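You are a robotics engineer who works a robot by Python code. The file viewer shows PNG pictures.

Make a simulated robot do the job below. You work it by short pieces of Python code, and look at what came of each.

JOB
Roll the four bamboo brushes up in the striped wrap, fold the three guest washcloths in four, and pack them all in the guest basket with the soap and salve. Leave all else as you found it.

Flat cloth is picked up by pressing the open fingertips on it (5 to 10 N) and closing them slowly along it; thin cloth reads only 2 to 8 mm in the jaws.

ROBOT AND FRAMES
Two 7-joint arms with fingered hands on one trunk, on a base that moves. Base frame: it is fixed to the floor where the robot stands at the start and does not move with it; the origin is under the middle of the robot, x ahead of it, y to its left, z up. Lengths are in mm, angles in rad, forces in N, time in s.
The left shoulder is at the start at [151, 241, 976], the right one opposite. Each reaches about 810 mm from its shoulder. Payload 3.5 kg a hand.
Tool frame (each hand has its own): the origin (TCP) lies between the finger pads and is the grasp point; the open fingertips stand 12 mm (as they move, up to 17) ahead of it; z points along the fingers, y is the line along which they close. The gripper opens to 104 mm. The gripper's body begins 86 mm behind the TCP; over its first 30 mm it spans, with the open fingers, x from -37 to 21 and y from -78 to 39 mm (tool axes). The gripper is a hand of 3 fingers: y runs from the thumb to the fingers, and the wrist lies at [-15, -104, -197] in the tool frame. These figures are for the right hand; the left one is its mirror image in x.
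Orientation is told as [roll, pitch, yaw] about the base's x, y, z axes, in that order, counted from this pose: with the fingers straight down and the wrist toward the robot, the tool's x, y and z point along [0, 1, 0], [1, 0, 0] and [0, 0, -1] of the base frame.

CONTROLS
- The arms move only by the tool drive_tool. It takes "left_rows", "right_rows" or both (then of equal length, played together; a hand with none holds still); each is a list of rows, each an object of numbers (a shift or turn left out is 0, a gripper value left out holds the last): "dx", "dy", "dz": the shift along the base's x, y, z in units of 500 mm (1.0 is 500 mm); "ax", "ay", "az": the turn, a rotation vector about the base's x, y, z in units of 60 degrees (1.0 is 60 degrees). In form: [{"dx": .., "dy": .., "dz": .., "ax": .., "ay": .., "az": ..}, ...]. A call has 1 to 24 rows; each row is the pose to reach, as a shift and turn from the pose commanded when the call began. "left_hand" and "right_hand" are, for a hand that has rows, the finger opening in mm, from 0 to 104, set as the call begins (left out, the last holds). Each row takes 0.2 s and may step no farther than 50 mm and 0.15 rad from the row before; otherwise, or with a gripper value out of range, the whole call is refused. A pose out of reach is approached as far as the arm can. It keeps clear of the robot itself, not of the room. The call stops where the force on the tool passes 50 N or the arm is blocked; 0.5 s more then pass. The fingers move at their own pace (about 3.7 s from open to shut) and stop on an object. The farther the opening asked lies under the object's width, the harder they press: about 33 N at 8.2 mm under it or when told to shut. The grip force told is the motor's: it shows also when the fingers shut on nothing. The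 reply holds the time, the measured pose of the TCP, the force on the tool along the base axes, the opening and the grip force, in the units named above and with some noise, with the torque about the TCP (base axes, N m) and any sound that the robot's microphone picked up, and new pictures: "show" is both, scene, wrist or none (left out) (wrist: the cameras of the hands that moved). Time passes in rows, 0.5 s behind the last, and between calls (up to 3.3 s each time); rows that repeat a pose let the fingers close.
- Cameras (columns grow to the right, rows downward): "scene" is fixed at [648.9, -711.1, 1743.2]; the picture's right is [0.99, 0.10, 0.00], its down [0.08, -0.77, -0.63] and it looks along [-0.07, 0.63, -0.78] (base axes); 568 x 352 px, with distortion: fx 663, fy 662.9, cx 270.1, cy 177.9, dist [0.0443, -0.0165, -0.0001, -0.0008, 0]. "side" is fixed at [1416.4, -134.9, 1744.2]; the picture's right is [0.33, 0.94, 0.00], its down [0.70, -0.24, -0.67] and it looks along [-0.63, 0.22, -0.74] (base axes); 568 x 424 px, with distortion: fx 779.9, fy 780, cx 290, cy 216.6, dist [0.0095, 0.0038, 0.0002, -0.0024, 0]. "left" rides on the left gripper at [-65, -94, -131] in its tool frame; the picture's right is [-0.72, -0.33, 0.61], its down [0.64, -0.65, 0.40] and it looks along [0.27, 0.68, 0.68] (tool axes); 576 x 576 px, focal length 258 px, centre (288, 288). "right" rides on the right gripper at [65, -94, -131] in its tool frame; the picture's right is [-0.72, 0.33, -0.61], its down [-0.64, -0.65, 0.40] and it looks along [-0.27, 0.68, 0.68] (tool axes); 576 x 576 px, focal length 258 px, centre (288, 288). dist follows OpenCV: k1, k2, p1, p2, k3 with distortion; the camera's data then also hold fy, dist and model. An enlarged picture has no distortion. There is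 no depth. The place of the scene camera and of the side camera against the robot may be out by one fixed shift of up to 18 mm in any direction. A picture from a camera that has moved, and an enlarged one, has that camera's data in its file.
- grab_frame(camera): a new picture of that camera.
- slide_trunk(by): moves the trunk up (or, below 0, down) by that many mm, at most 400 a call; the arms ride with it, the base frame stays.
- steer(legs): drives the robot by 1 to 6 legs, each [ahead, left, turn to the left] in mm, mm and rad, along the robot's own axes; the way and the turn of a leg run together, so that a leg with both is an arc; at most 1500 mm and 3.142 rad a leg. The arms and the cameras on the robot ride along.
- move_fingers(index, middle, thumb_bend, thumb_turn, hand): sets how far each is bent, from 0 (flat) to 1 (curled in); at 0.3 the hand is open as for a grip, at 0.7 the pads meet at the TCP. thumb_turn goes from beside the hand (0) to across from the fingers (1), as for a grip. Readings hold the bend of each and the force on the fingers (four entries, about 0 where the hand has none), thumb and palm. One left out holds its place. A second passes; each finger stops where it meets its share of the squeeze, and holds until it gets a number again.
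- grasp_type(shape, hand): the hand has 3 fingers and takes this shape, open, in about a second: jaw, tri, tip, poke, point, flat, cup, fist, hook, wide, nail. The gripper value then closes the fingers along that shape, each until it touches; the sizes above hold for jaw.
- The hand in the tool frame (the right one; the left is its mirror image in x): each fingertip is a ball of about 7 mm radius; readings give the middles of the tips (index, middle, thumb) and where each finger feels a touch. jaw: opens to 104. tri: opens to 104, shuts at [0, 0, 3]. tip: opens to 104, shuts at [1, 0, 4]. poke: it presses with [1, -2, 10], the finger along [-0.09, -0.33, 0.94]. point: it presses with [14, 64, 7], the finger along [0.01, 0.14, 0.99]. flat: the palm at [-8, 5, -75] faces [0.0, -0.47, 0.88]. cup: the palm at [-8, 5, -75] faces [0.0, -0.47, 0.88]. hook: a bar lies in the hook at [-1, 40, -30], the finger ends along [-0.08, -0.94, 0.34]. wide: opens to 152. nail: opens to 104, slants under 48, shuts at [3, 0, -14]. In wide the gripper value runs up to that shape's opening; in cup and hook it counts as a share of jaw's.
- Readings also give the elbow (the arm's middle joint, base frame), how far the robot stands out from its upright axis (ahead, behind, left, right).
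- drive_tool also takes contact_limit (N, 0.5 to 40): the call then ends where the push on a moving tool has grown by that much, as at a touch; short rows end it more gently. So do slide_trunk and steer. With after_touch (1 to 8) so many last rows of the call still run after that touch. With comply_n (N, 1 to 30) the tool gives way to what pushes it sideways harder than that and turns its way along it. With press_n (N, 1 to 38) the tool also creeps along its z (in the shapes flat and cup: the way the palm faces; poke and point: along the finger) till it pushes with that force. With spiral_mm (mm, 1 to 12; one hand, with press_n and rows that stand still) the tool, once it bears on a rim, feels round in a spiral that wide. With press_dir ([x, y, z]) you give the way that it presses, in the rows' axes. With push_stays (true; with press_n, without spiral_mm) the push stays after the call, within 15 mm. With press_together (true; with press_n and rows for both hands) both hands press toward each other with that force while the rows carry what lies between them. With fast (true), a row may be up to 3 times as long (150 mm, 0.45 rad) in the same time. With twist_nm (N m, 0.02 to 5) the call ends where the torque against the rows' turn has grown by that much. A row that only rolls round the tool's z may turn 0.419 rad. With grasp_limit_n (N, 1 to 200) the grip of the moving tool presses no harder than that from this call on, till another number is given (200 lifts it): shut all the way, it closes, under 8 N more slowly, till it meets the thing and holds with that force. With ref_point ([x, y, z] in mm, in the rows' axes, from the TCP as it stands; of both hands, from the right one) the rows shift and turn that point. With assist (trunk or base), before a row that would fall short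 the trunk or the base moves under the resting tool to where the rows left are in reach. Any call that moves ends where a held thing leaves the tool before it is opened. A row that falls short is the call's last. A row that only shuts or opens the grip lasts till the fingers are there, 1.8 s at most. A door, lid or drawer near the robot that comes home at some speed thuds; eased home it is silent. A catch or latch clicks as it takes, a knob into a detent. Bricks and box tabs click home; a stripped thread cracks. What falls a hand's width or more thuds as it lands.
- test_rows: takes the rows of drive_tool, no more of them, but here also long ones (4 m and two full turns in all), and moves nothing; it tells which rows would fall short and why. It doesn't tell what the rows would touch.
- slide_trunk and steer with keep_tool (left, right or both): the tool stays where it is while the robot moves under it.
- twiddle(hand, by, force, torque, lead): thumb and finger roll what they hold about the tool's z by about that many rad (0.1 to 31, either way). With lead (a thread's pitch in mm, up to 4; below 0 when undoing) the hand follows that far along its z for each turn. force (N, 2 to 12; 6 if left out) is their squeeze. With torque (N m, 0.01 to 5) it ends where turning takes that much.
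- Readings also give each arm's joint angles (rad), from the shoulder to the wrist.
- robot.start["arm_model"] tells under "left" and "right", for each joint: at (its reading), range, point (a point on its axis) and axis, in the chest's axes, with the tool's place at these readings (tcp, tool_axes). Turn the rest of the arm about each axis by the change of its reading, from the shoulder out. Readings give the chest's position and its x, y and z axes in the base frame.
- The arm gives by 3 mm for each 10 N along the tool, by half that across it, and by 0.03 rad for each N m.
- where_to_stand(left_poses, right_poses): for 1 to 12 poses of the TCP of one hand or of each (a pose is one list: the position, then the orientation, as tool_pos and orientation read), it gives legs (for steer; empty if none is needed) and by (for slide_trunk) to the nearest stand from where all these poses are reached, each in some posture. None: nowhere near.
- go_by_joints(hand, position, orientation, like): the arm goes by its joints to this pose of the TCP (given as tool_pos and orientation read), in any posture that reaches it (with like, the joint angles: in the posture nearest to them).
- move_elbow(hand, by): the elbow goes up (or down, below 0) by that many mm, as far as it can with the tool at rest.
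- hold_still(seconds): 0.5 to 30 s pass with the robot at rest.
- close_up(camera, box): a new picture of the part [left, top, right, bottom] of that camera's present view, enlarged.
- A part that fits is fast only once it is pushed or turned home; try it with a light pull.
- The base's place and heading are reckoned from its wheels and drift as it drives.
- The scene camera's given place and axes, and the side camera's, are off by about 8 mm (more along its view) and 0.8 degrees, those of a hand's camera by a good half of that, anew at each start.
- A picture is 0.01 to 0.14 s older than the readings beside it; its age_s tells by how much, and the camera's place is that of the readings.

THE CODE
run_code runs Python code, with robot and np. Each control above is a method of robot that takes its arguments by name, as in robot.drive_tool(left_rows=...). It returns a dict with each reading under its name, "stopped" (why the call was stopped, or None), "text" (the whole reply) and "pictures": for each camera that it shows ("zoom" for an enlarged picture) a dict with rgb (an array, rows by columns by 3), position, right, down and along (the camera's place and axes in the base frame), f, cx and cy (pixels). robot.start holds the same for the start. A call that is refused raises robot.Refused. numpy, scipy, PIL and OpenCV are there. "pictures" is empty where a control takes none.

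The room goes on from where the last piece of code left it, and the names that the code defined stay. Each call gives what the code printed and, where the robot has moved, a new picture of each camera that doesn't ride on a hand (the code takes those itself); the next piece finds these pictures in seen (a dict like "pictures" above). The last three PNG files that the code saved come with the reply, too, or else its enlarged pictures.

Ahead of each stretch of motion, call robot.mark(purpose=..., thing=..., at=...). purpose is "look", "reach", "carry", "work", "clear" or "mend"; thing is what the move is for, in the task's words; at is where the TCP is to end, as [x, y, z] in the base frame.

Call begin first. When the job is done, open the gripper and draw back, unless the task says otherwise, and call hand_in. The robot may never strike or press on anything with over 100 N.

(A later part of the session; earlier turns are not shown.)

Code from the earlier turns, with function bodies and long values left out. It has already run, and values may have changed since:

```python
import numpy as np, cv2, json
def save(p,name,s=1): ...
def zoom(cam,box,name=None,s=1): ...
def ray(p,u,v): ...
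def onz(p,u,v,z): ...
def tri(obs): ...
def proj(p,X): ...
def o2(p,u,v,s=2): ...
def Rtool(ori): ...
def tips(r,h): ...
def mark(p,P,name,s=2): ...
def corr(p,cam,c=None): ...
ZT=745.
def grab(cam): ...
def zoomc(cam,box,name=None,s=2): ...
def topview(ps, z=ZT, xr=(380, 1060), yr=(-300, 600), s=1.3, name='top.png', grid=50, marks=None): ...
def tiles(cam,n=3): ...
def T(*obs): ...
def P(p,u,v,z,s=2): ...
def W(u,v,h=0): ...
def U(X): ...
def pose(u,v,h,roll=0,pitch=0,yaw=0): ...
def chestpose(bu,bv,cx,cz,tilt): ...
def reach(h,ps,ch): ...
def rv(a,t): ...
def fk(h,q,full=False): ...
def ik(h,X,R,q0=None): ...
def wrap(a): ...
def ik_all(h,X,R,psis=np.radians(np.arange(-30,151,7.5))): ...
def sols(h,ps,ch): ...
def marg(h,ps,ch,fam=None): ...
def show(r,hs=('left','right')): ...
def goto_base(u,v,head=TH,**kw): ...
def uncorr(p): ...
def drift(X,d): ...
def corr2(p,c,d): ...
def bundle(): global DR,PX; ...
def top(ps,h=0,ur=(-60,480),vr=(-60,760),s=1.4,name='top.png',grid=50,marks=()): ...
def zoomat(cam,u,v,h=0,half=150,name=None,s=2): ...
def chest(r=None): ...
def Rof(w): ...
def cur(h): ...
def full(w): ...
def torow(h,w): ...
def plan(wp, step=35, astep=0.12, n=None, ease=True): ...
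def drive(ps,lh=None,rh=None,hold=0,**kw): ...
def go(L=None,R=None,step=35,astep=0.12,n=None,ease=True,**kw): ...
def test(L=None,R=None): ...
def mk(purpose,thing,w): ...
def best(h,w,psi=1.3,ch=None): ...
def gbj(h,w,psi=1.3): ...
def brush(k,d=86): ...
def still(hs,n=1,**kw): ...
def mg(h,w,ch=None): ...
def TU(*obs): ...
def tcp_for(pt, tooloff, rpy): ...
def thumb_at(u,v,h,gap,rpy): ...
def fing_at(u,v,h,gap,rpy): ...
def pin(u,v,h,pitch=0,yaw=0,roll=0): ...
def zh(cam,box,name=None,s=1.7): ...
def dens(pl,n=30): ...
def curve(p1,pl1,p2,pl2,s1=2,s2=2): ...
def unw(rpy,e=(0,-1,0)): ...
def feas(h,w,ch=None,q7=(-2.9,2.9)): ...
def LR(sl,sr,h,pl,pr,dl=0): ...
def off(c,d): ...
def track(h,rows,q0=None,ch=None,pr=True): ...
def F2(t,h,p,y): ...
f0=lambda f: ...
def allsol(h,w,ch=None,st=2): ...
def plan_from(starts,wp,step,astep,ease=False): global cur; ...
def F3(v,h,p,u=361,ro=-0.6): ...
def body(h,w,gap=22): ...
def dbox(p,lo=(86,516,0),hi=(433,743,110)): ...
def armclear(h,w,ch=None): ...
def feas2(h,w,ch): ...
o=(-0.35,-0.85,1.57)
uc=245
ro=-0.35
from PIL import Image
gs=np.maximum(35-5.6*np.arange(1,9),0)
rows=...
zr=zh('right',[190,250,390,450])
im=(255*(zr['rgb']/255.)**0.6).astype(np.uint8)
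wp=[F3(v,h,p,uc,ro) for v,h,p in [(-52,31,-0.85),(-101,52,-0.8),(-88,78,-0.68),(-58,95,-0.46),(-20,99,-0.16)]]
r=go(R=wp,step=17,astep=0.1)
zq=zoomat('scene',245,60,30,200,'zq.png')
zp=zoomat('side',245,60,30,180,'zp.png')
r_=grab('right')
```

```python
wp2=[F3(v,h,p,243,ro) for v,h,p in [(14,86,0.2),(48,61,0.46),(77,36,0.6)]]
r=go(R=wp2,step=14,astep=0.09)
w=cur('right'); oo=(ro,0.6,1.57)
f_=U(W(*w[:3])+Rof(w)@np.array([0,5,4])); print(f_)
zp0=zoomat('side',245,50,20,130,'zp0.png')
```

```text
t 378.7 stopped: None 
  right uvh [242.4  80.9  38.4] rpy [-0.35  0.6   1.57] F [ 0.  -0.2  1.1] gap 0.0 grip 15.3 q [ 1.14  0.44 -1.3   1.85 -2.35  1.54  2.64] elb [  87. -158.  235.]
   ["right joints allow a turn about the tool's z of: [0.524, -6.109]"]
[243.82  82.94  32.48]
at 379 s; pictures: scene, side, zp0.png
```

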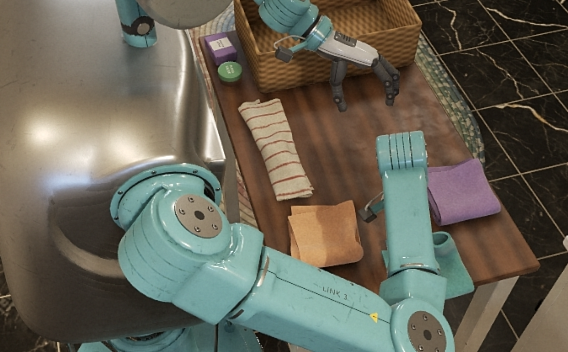

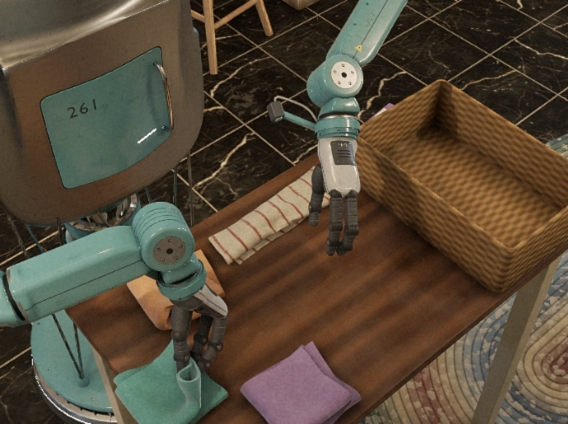

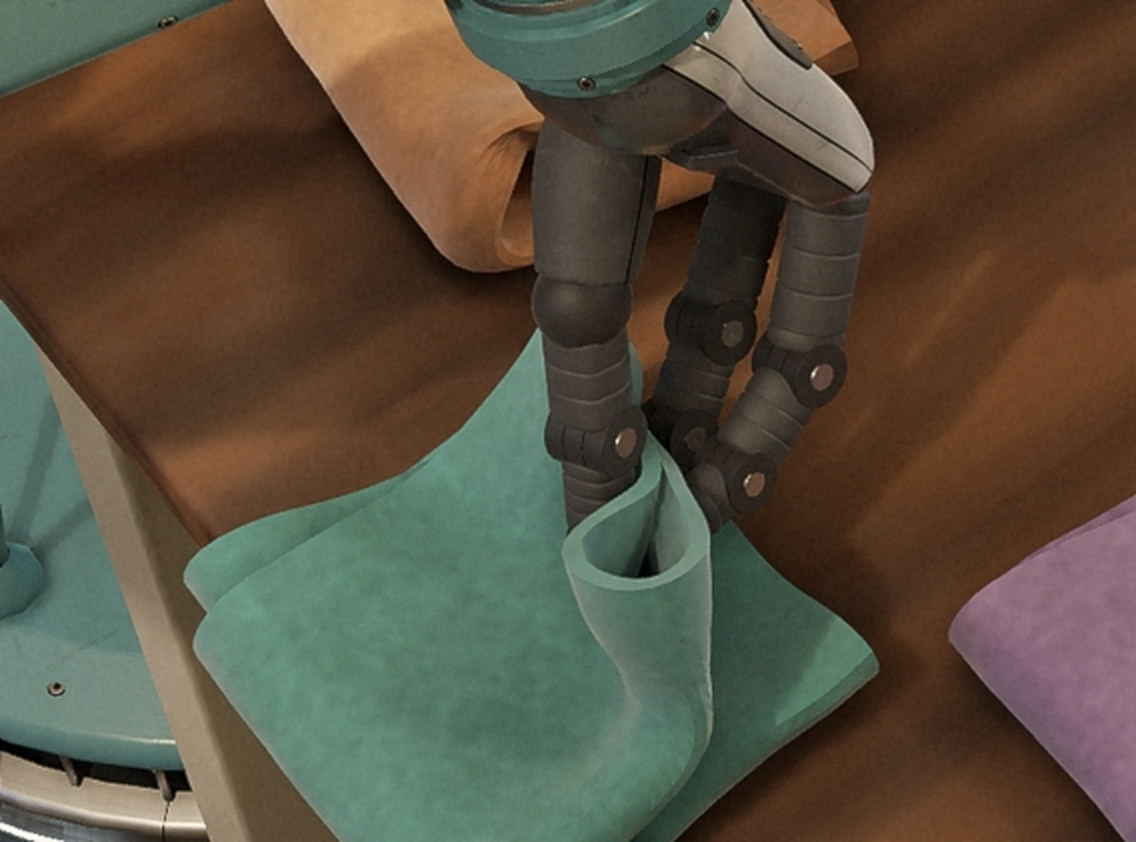

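```python
gs=np.minimum(5.6*np.arange(1,7),30)
rows=[fing_at(244,85+1.0*i,31,g,(ro,0.6+0.02*i,1.57)) for i,g in enumerate(gs)]
mk('clear','teal guest washcloth (second fold)',rows[-1])
r=drive({'right':rows},rh=30)
zp=zoomat('side',245,50,20,130,'zp.png')
r_=grab('right'); save(r_,'r.png',1.6)
```

```text
t 380.4 stopped: None 
  right uvh [242.1  75.3  48.5] rpy [-0.35  0.7   1.57] F [1.  0.6 0.8] gap 31.0 grip 0.0 q [ 1.19  0.4  -1.35  1.83 -2.35  1.63  2.66] elb [  98. -147.  244.]
   ["right joints allow a turn about the tool's z of: [0.524, -2.443]"]
at 380 s; pictures: scene, side, zp.png, r.png
```

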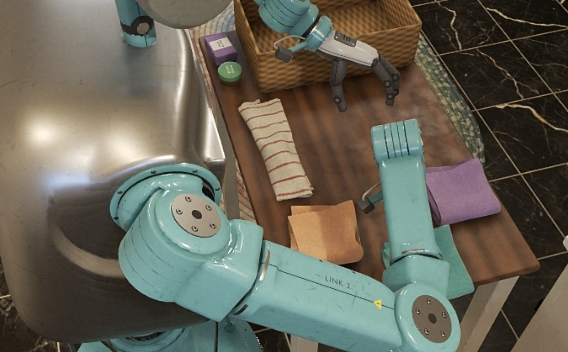

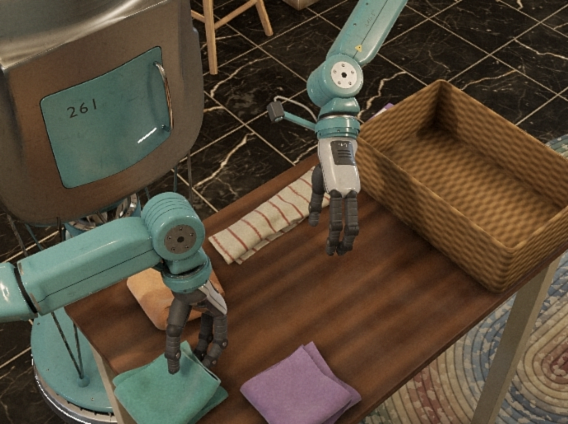

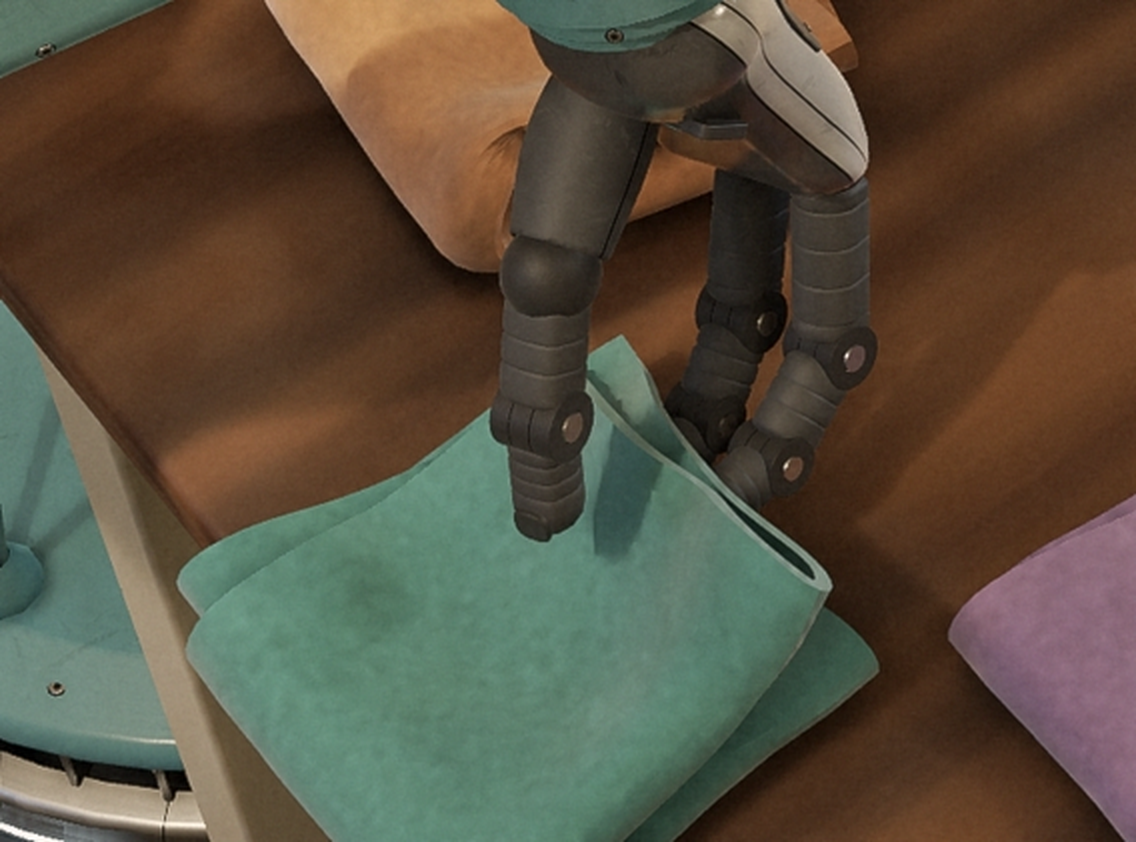

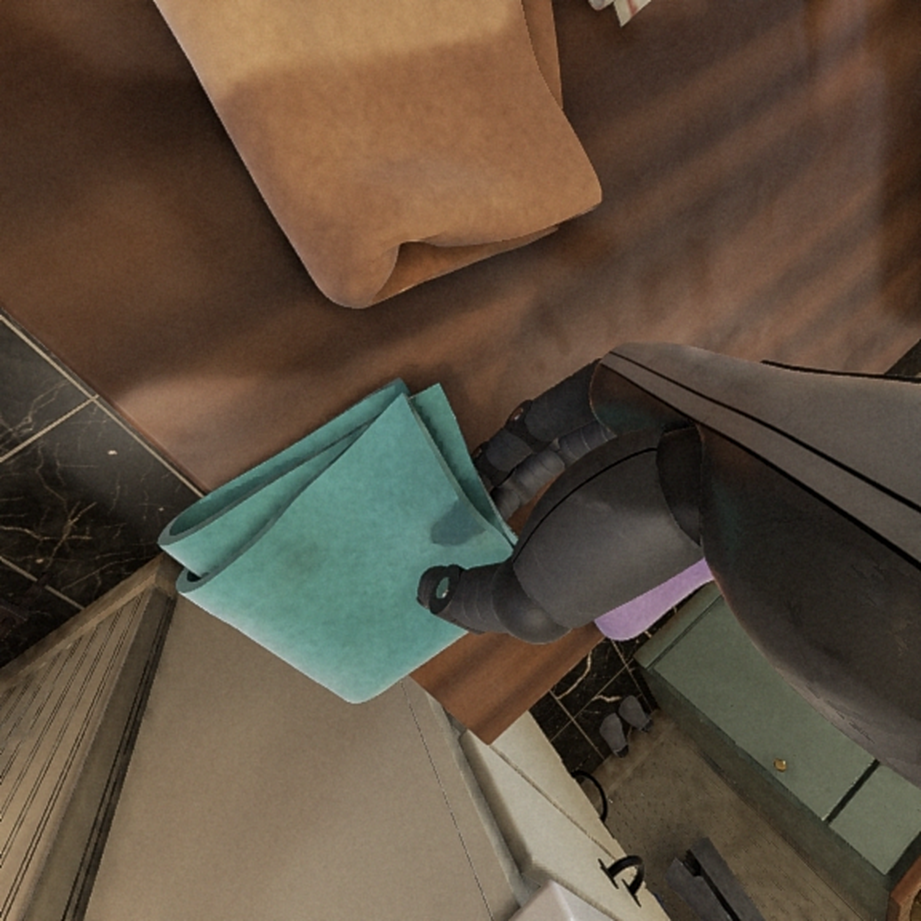

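```python
w1=fing_at(244,116,30,30,(ro,0.7,1.57))
mk('clear','teal guest washcloth (second fold)',w1)
r=go(R=[w1],n=4)
zp=zoomat('side',245,50,20,130,'zp.png')
o2_=(-0.06,-0.85,1.57); pre=thumb_at(243,-88,-16,82,o2_)
Rw=[(243,108,78,-0.32,0.55,1.57),(243,65,112,-0.25,0.15,1.57),(243,-10,104,-0.16,-0.35,1.57),(243,-56,58,-0.08,-0.75,1.57),pre]
ps=plan({'right':Rw},34,0.135); print(len(ps['right'])); _=track('right',ps['right'][::2])
```

```text
t 381.9 stopped: None 
  right uvh [242.4 100.7  46.9] rpy [-0.34  0.7   1.57] F [ 0.6 -1.3  1. ] gap 31.0 grip 0.0 q [ 1.19  0.32 -1.35  1.77 -2.36  1.65  2.67] elb [ 104. -123.  242.]
   ["right joints allow a turn about the tool's z of: [0.524, -1.745]"]
14
(68, np.float64(0.34), np.float64(0.1), array([ 1.18,  0.34, -1.25,  1.81, -2.32,  1.65,  2.66]))
(68, np.float64(0.33), np.float64(0.17), array([ 1.2 ,  0.49, -1.17,  1.92, -2.15,  1.51,  2.67]))
(68, np.float64(0.45), np.float64(0.23), array([ 1.14,  0.72, -1.04,  1.98, -1.92,  1.28,  2.55]))
(68, np.float64(0.6), np.float64(0.33), array([ 0.97,  0.91, -0.89,  1.92, -1.59,  1.07,  2.25]))
(68, np.float64(0.78), np.float64(0.42), array([ 0.79,  0.98, -0.74,  1.73, -1.16,  1.04,  1.83]))
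(60, np.float64(0.73), np.float64(0.32), array([ 0.63,  0.87, -0.52,  1.42, -0.93,  1.27,  1.51]))
(53, np.float64(0.49), np.float64(0.37), array([ 0.64,  0.71, -0.45,  1.06, -0.87,  1.52,  1.3 ]))
at 382 s; pictures: scene, side, zp.png
```

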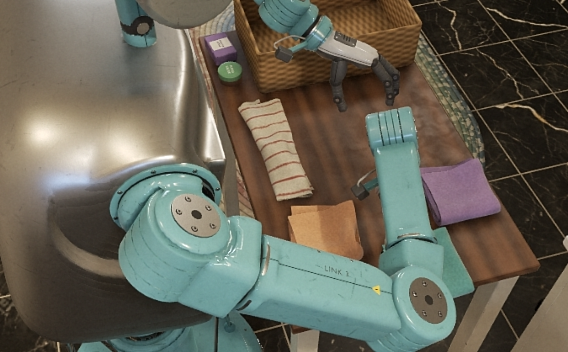

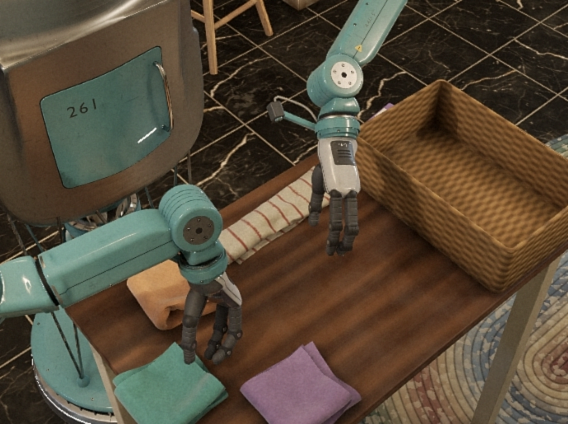

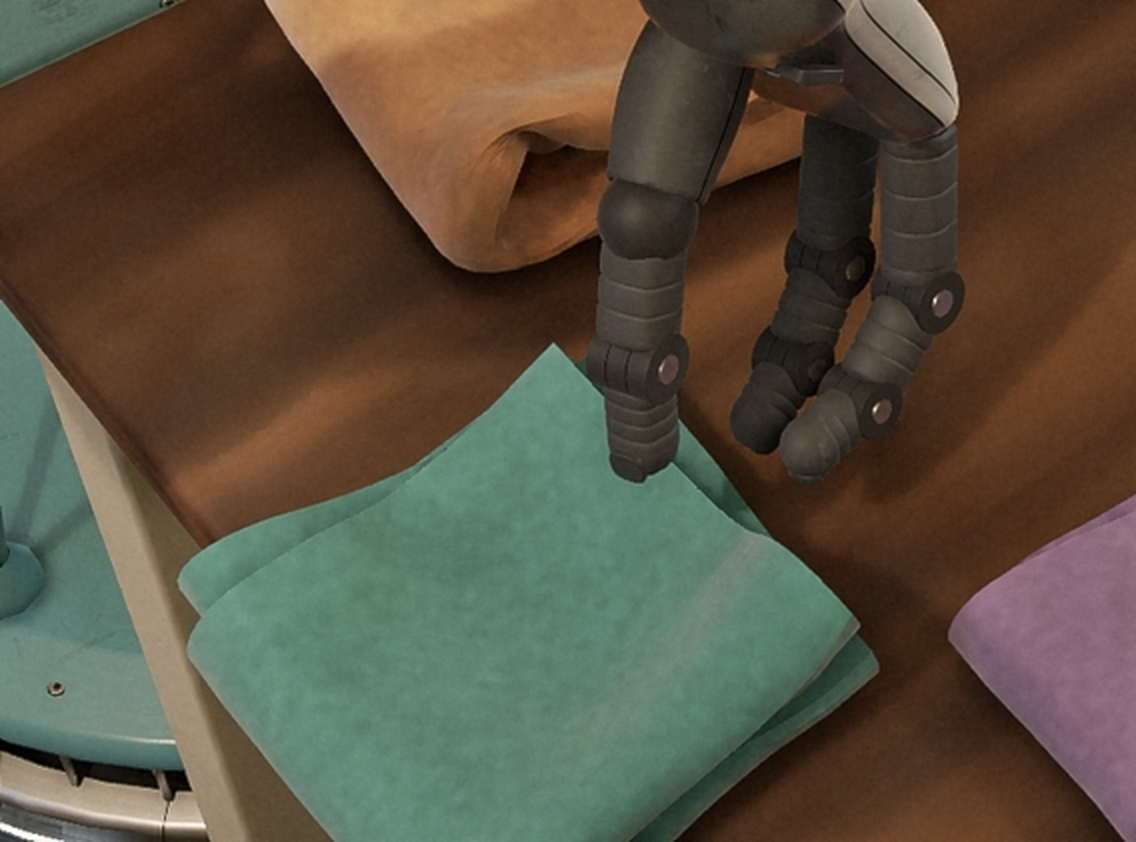

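```python
mk('reach','folded teal guest washcloth',pre)
r=drive(ps,rh=82)
zq=zoomat('scene',243,30,10,130,'zq.png')
zp=zoomat('side',243,40,20,130,'zp.png')
zr=zh('right',[150,210,390,450]); im=(255*(zr['rgb']/255.)**0.7).astype(np.uint8); Image.fromarray(im).resize((979,979),Image.LANCZOS).save('zr.png')
```

```text
t 385.1 stopped: None 
  right uvh [243.  -57.   22.7] rpy [-0.06 -0.85  1.57] F [-0.  -0.3 -1.8] gap 81.6 grip 0.1 q [ 0.71  0.65 -0.55  0.83 -0.8   1.61  1.17] elb [  -4. -224.  190.]
   ["right joints allow a turn about the tool's z of: [1.571, -4.538]"]
at 385 s; pictures: scene, side, zq.png, zp.png, zr.png
```

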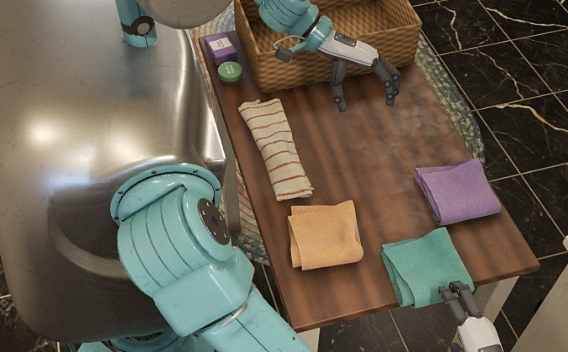

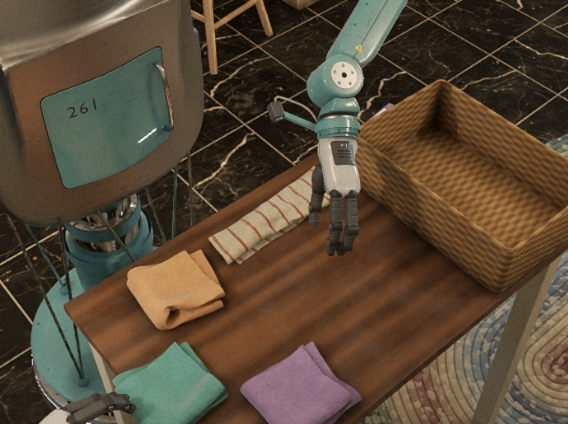

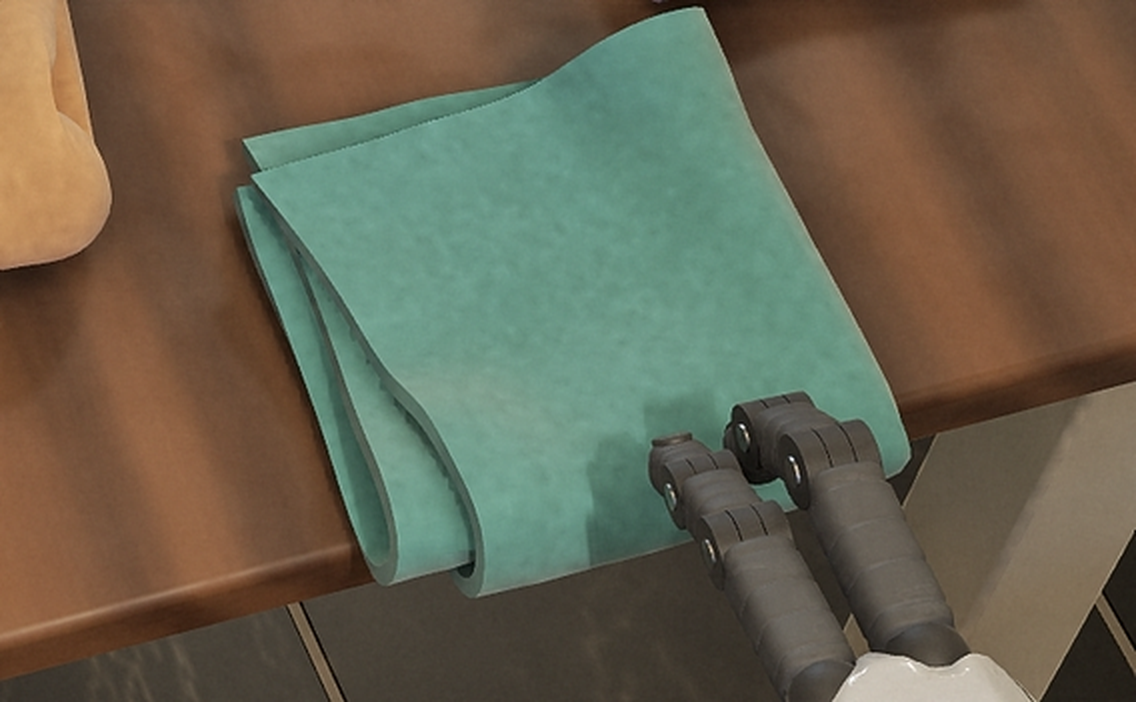

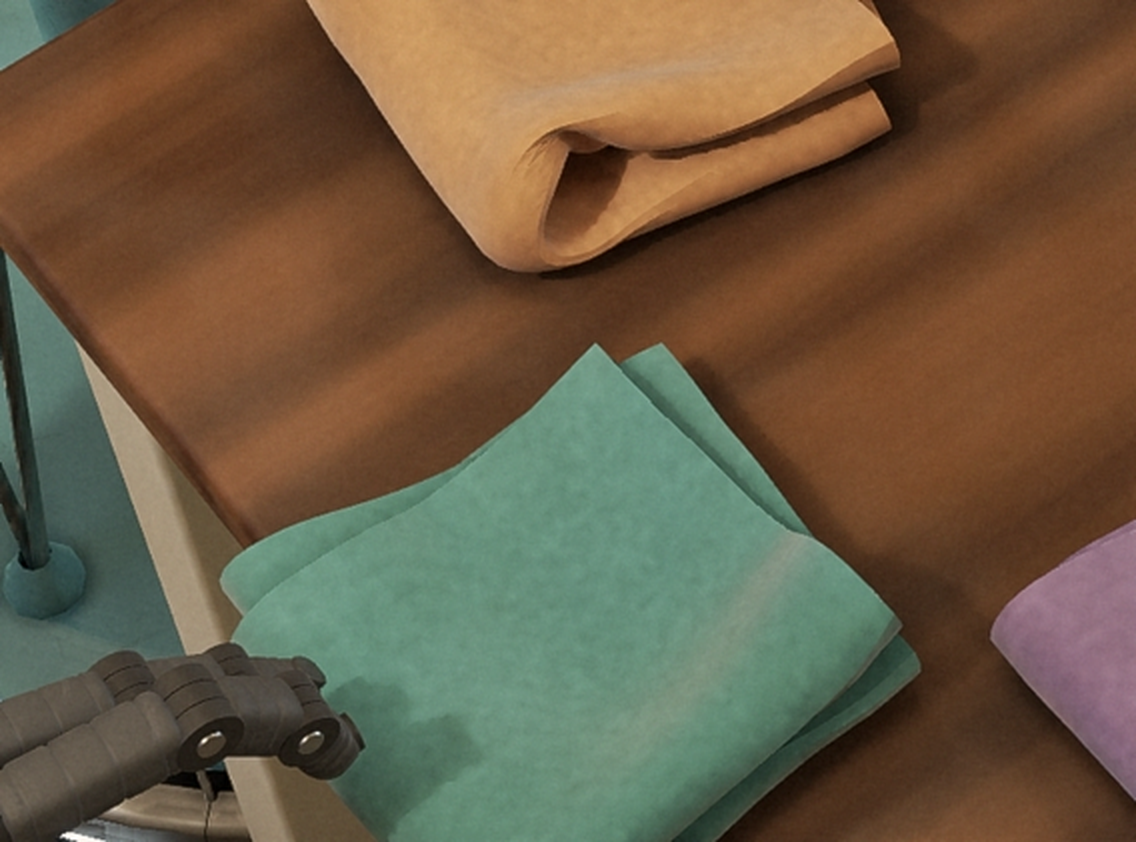

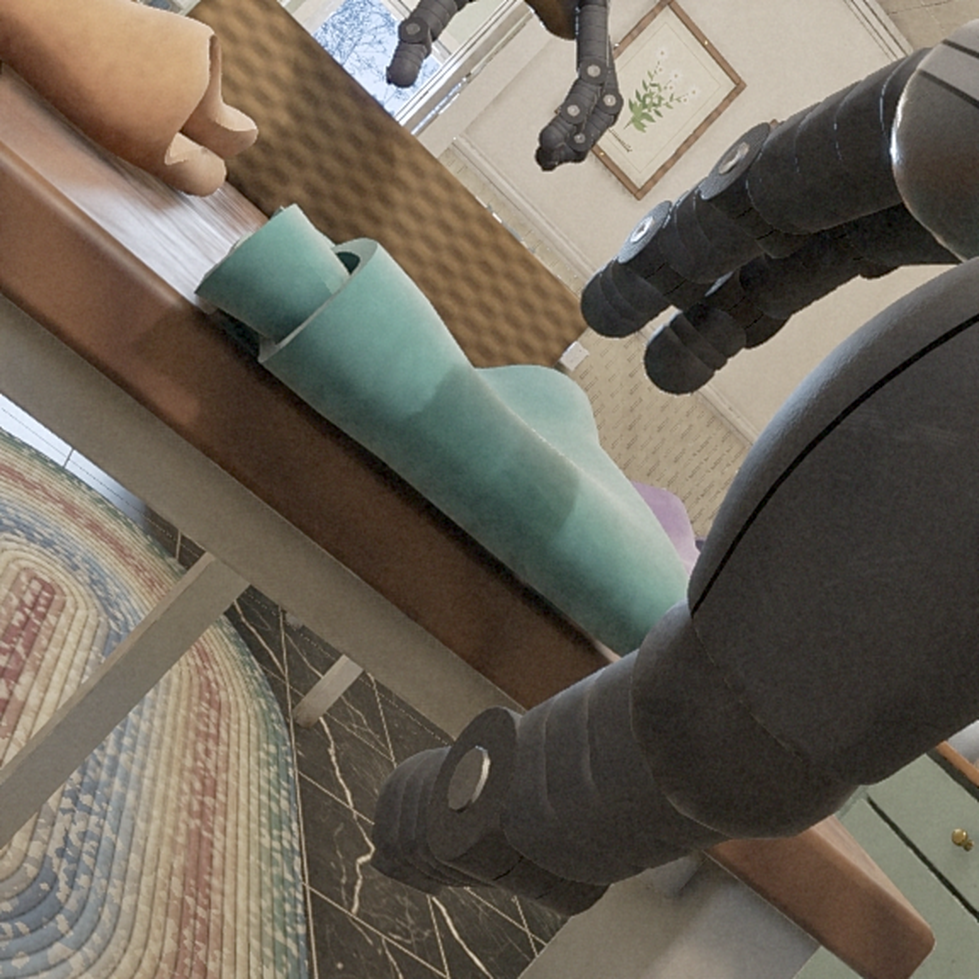

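```python
for px in [(520,590),(600,568),(690,541),(790,510),(880,482)]:
    o_,d_=ray(*o2(zq,*px,2)); a=U(o_); b=U(o_+d_)-a; X=a+(12-a[2])/b[2]*b; n=np.hypot(b[1],b[2]); vc=X[1]+12.5*n/abs(b[2]); print(px,X.round(1),'apex v',round(vc-12.5,1))
o3=(-0.06,-1.05,1.57); uc=245
tp=[(-66,-17),(-44,-17),(-24,-16),(-12,-14),(-8.5,-10),(-8.5,-5),(-8.5,0),(-8,5),(-8,9),(-8,13),(-8,16),(-8,19),(-8,21),(-8,23),(-8,24),(-8,24)]
gs=np.maximum(82-5.6*np.arange(1,len(tp)+1),8)
pt=[-0.9,-0.96,-1.01,-1.05]+[-1.05]*12
sc=[thumb_at(uc,v,h,g,(-0.06,p,1.57)) for (v,h),g,p in zip(tp,gs,pt)]
for w,g in zip(sc,gs): print(np.round(w[:3]),round(g),U(W(*w[:3])+Rof(w)@np.array([0,g/2+7.3,4])).round())
t=track('right',sc[::2])
```

```text
(520, 590) [206.6 -22.7  12. ] apex v -21.6
(600, 568) [225.8 -22.5  12. ] apex v -21.3
(690, 541) [247.8 -21.7  12. ] apex v -20.5
(790, 510) [272.5 -20.6  12. ] apex v -19.4
(880, 482) [294.9 -19.5  12. ] apex v -18.4
[245. -39.  21.] 76 [245.  -8.  54.]
[245. -21.  20.] 71 [245.   6.  53.]
[245.  -5.  20.] 65 [245.  20.  51.]
[245.   4.  20.] 60 [245.  26.  50.]
[245.   7.  22.] 54 [245.  27.  49.]
[245.   5.  24.] 48 [245.  24.  50.]
[245.   4.  27.] 43 [245.  22.  50.]
[245.   3.  29.] 37 [245.  19.  50.]
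[245.   2.  31.] 32 [245.  16.  49.]
[245.   0.  33.] 26 [245.  14.  48.]
[245.  -1.  33.] 20 [245.  11.  46.]
[245.  -3.  34.] 15 [245.   8.  44.]
[245.  -4.  33.] 9 [245.   5.  42.]
[245.  -4.  35.] 8 [245.   5.  43.]
[245.  -4.  36.] 8 [245.   5.  44.]
[245.  -4.  36.] 8 [245.   5.  44.]
(53, np.float64(0.4), np.float64(0.04), array([ 0.71,  0.61, -0.54,  0.8 , -0.79,  1.61,  1.15]))
(45, np.float64(0.36), np.float64(0.11), array([ 0.69,  0.5 , -0.47,  0.74, -0.81,  1.65,  1.13]))
(45, np.float64(0.36), np.float64(0.04), array([ 0.69,  0.48, -0.49,  0.73, -0.77,  1.65,  1.12]))
(45, np.float64(0.36), np.float64(0.03), array([ 0.69,  0.49, -0.48,  0.76, -0.77,  1.64,  1.14]))
(45, np.float64(0.37), np.float64(0.02), array([ 0.68,  0.5 , -0.47,  0.78, -0.77,  1.64,  1.15]))
(45, np.float64(0.36), np.float64(0.01), array([ 0.68,  0.51, -0.46,  0.79, -0.77,  1.64,  1.16]))
(45, np.float64(0.36), np.float64(0.01), array([ 0.68,  0.51, -0.46,  0.78, -0.77,  1.65,  1.16]))
(45, np.float64(0.36), np.float64(0.02), array([ 0.68,  0.51, -0.46,  0.8 , -0.77,  1.65,  1.17]))
at 385 s; pictures: none, as the robot has not moved
```

```python
tp=[(-66,-17),(-44,-17),(-24,-16),(-12,-14),(-8.3,-10),(-8.3,-5),(-8,0),(-7,5),(-5,9),(-4,13),(-4,16),(-4,19),(-4,21),(-4,23),(-4,24),(-4,24)]
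sc=[thumb_at(uc,v,h,g,(-0.06,p,1.57)) for (v,h),g,p in zip(tp,gs,pt)]
mk('reach','folded teal guest washcloth',sc[-1])
r=drive({'right':sc},rh=0,grasp_limit_n=15)
print(r['right_fingertips'])
zp=zoomat('side',243,40,20,130,'zp.png')
zq=zoomat('scene',243,30,10,130,'zq.png')
zr=zh('right',[150,210,390,450]); im=(255*(zr['rgb']/255.)**0.7).astype(np.uint8); Image.fromarray(im).resize((979,979),Image.LANCZOS).save('zr.png')
```

```text
t 388.7 stopped: None 
  right uvh [245.4  -1.   35.4] rpy [-0.06 -1.05  1.56] F [-0.6 -0.4 -1.8] gap 0.0 grip 14.9 q [ 0.68  0.53 -0.52  0.82 -0.71  1.61  1.15] elb [  -1. -194.  170.]
   ["right joints allow a turn about the tool's z of: [1.571, -6.283]"]
[[5.7, 4.7, 4.3], [-12.3, 3.4, 4.6], [-0.8, -17.5, 3.8]]
at 389 s; pictures: scene, side, zp.png, zq.png, zr.png
```

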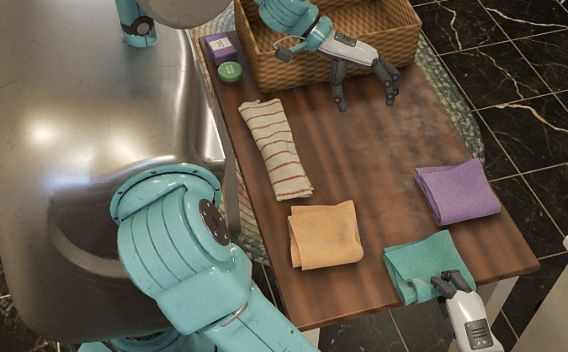

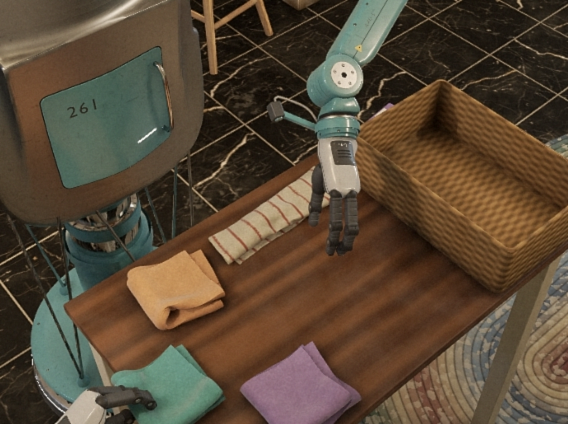

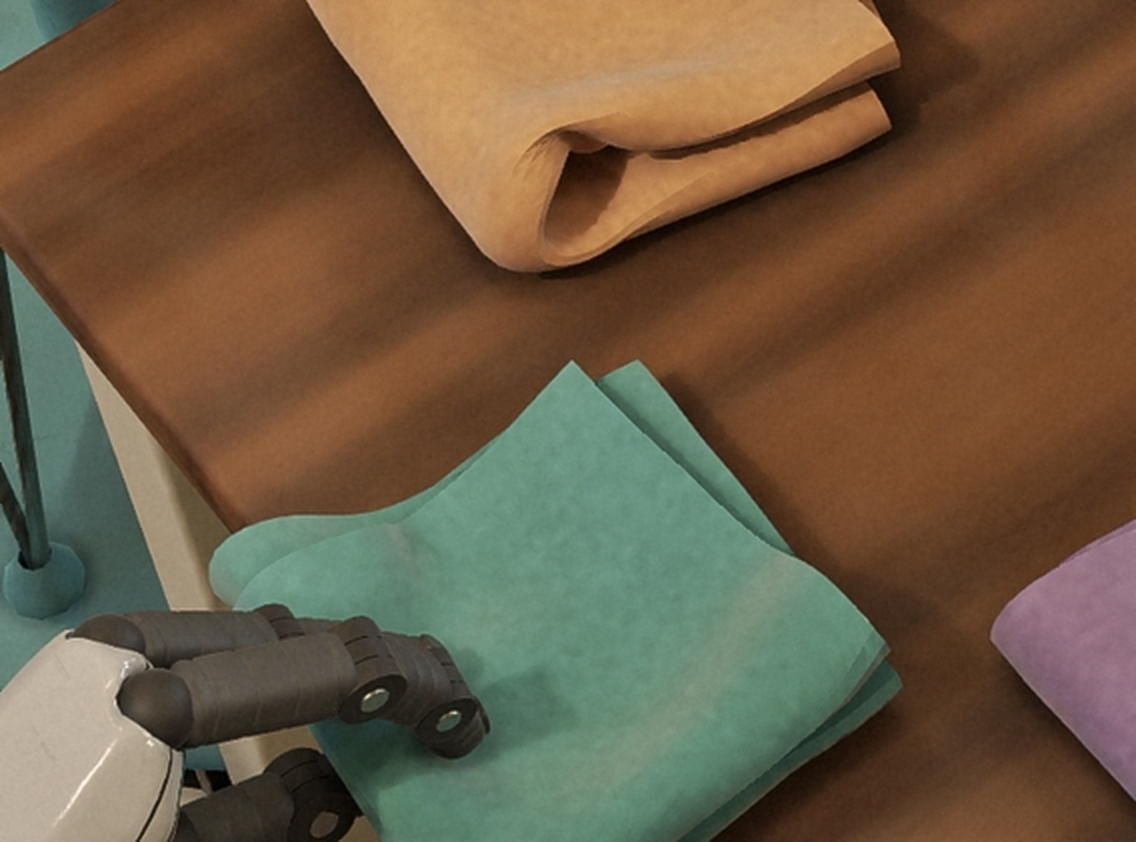

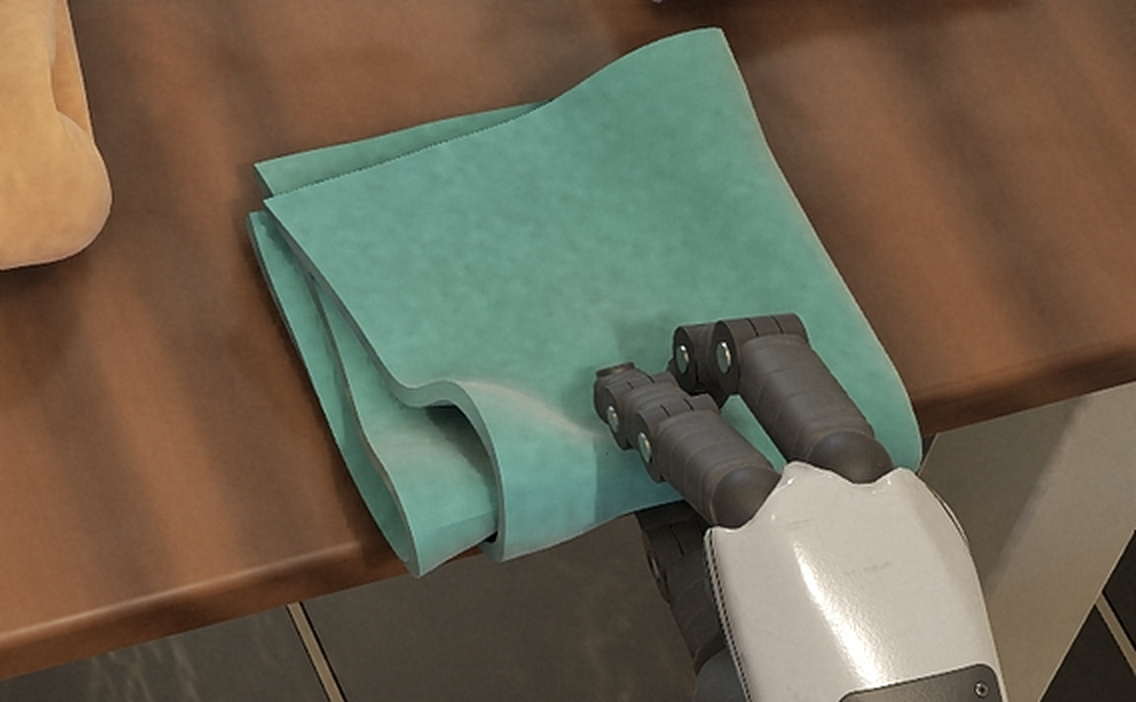

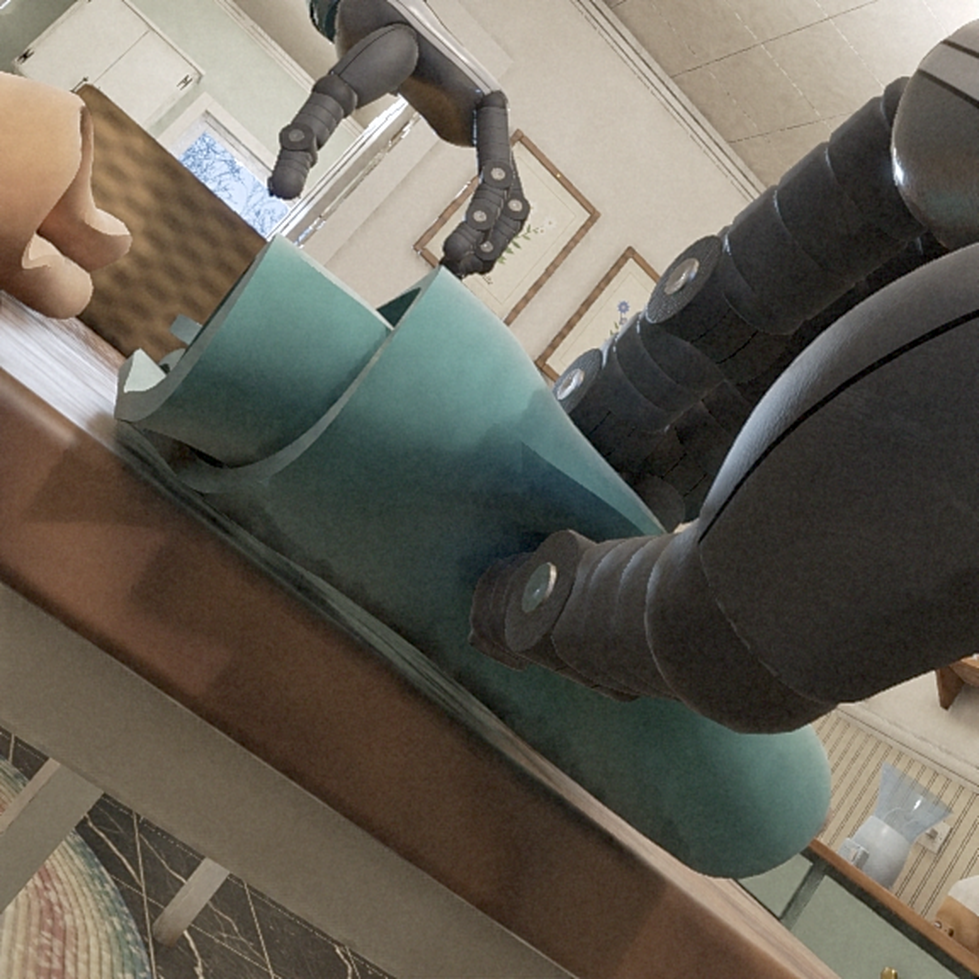

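```python
bp=zoomat('side',245,635,60,270,'bp.png')
bq=zoomat('scene',200,620,60,260,'bq.png')
l_=grab('left'); save(l_,'l.png',1.6)
```

```text
at 389 s; pictures: bp.png, bq.png, l.png
```

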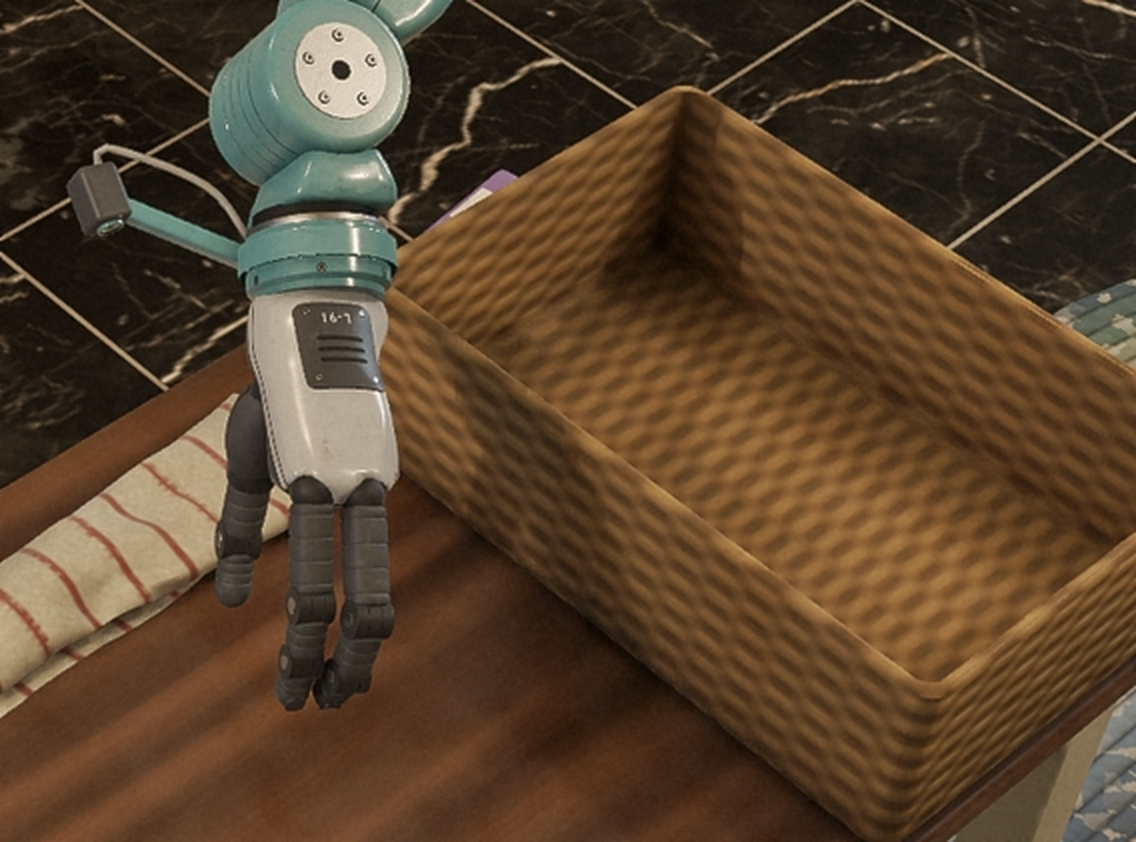

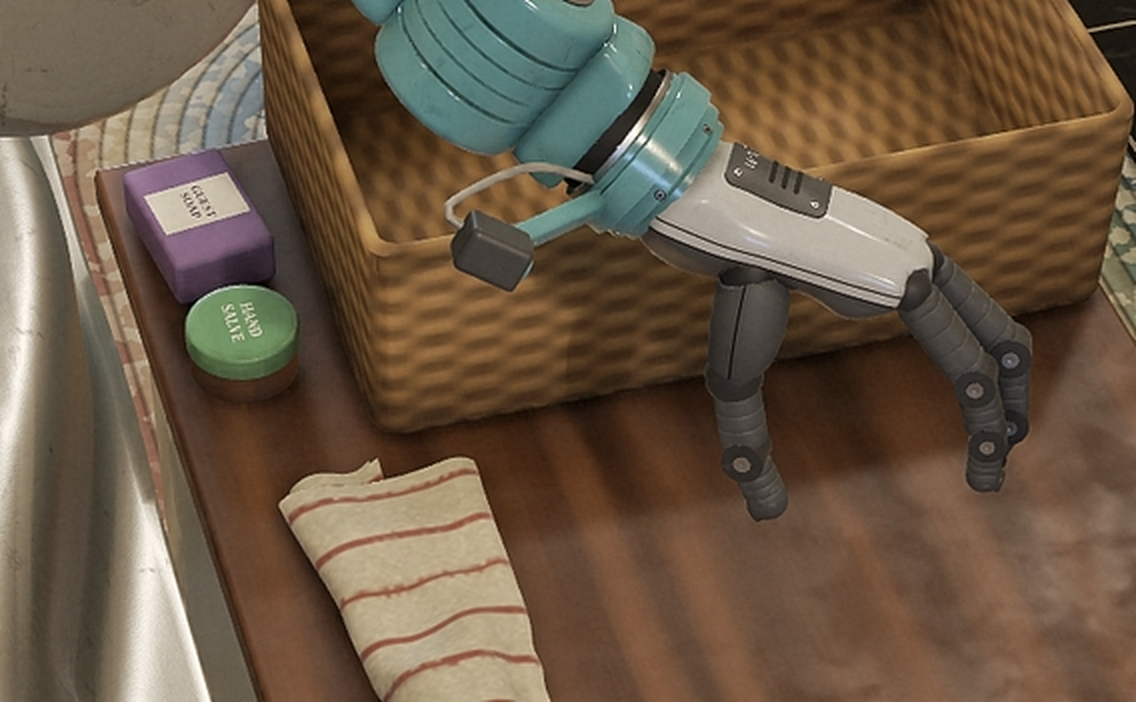

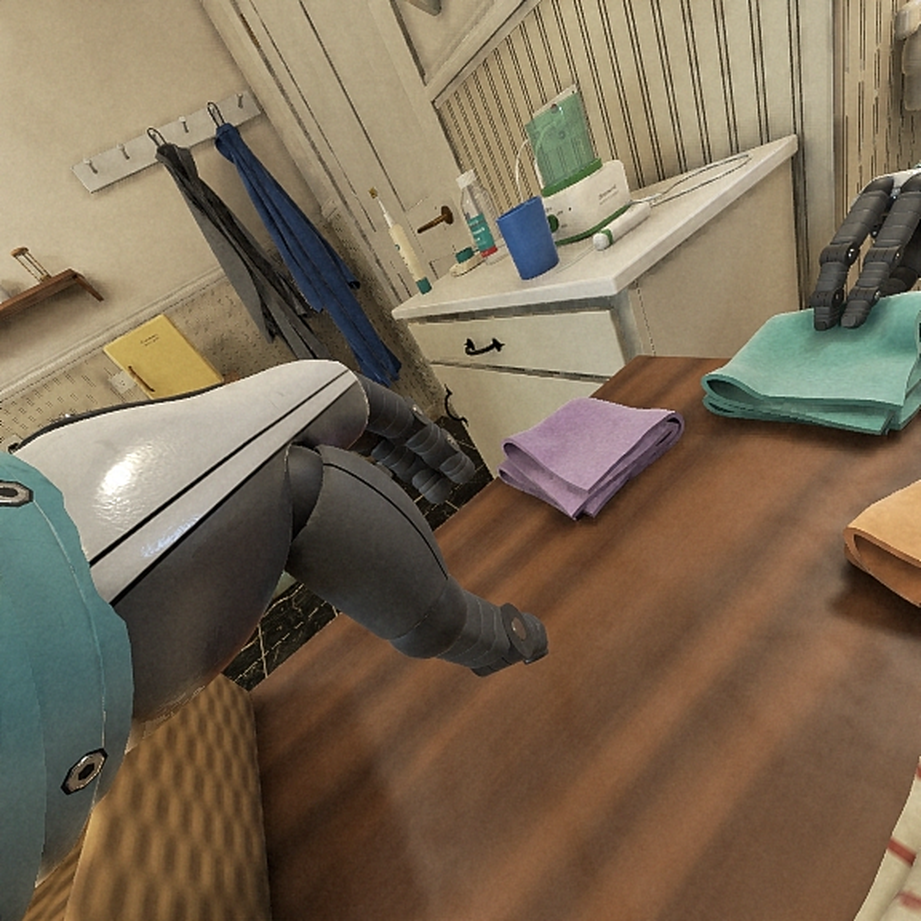

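```python
print('far-right inner',TU((bp,931,682,2),(bq,1120,108,2)))
H=110
for n,p,px in [('rightwall in',bp,(420,305)),('rightwall in',bp,(700,517)),('rightwall in',bp,(900,672)),('nearwall in',bp,(420,243)),('nearwall in',bp,(660,101)),('leftwall in',bp,(720,105)),('leftwall in',bp,(1100,352)),('farwall in',bp,(970,655)),('farwall in',bp,(1130,537)),('nr',bq,(385,243)),('near in',bq,(285,15))]:
    print(n,U(P(p,*px,ZT+H,2)).round(1))
for hf in (4,8,12): print('floor corner',hf,U(P(bp,657,245,ZT+hf,2)).round(1),U(P(bp,1110,548,ZT+hf,2)).round(1))
print('soap corner',TU((bp,500,170,2),(bq,124,174,2)),TU((bp,521,178,2),(bq,218,152,2)))
for hh in (28,34,40):
    print(hh,'soap',[U(P(bq,*px,ZT+hh,2)).round()[:2].tolist() for px in [(122,172),(218,150),(274,238),(176,264)]],'tin',[U(P(bq,*px,ZT+hh,2)).round()[:2].tolist() for px in [(184,328),(299,322),(242,285),(242,364)]])
print('soap foot',U(P(bq,182,304,ZT,2)).round(),U(P(bq,276,278,ZT,2)).round(),'tin foot',U(P(bq,248,402,ZT,2)).round())
```

```text
far-right inner (array([423.2, 530.8, 109.5]), [1.1, 1.1])
rightwall in [119.1 531.9 110. ]
rightwall in [297.2 529.4 110. ]
rightwall in [411.  526.3 110. ]
nearwall in [ 87.3 562.7 110. ]
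nearwall in [ 88.2 731.9 110. ]
leftwall in [110.1 752.7 110. ]
leftwall in [346.7 749.5 110. ]
farwall in [424.1 556.  110. ]
farwall in [426.7 663.  110. ]
nr [ 91.  532.1 110. ]
near in [ 86.9 695.2 110. ]
floor corner 4 [ 89.3 749.8   4. ] [383.4 752.4   4. ]
floor corner 8 [ 92. 746.   8.] [384.9 748.6   8. ]
floor corner 12 [ 94.8 742.2  12. ] [386.5 744.7  12. ]
soap corner (array([  7.4, 709.4,  25.9]), [0.2, 0.2]) (array([ 47.1, 678.6,  58. ]), [3.5, 3.5])
28 soap [[7.0, 708.0], [54.0, 711.0], [65.0, 642.0], [17.0, 637.0]] tin [[11.0, 594.0], [62.0, 584.0], [43.0, 615.0], [31.0, 564.0]]
34 soap [[6.0, 701.0], [52.0, 704.0], [63.0, 635.0], [16.0, 631.0]] tin [[10.0, 588.0], [61.0, 577.0], [42.0, 608.0], [30.0, 558.0]]
40 soap [[5.0, 694.0], [51.0, 697.0], [62.0, 629.0], [15.0, 624.0]] tin [[10.0, 581.0], [60.0, 571.0], [41.0, 602.0], [29.0, 551.0]]
soap foot [ 19. 641.   0.] [ 65. 647.   0.] tin foot [ 33. 569.   0.]
at 389 s; pictures: none, as the robot has not moved
```

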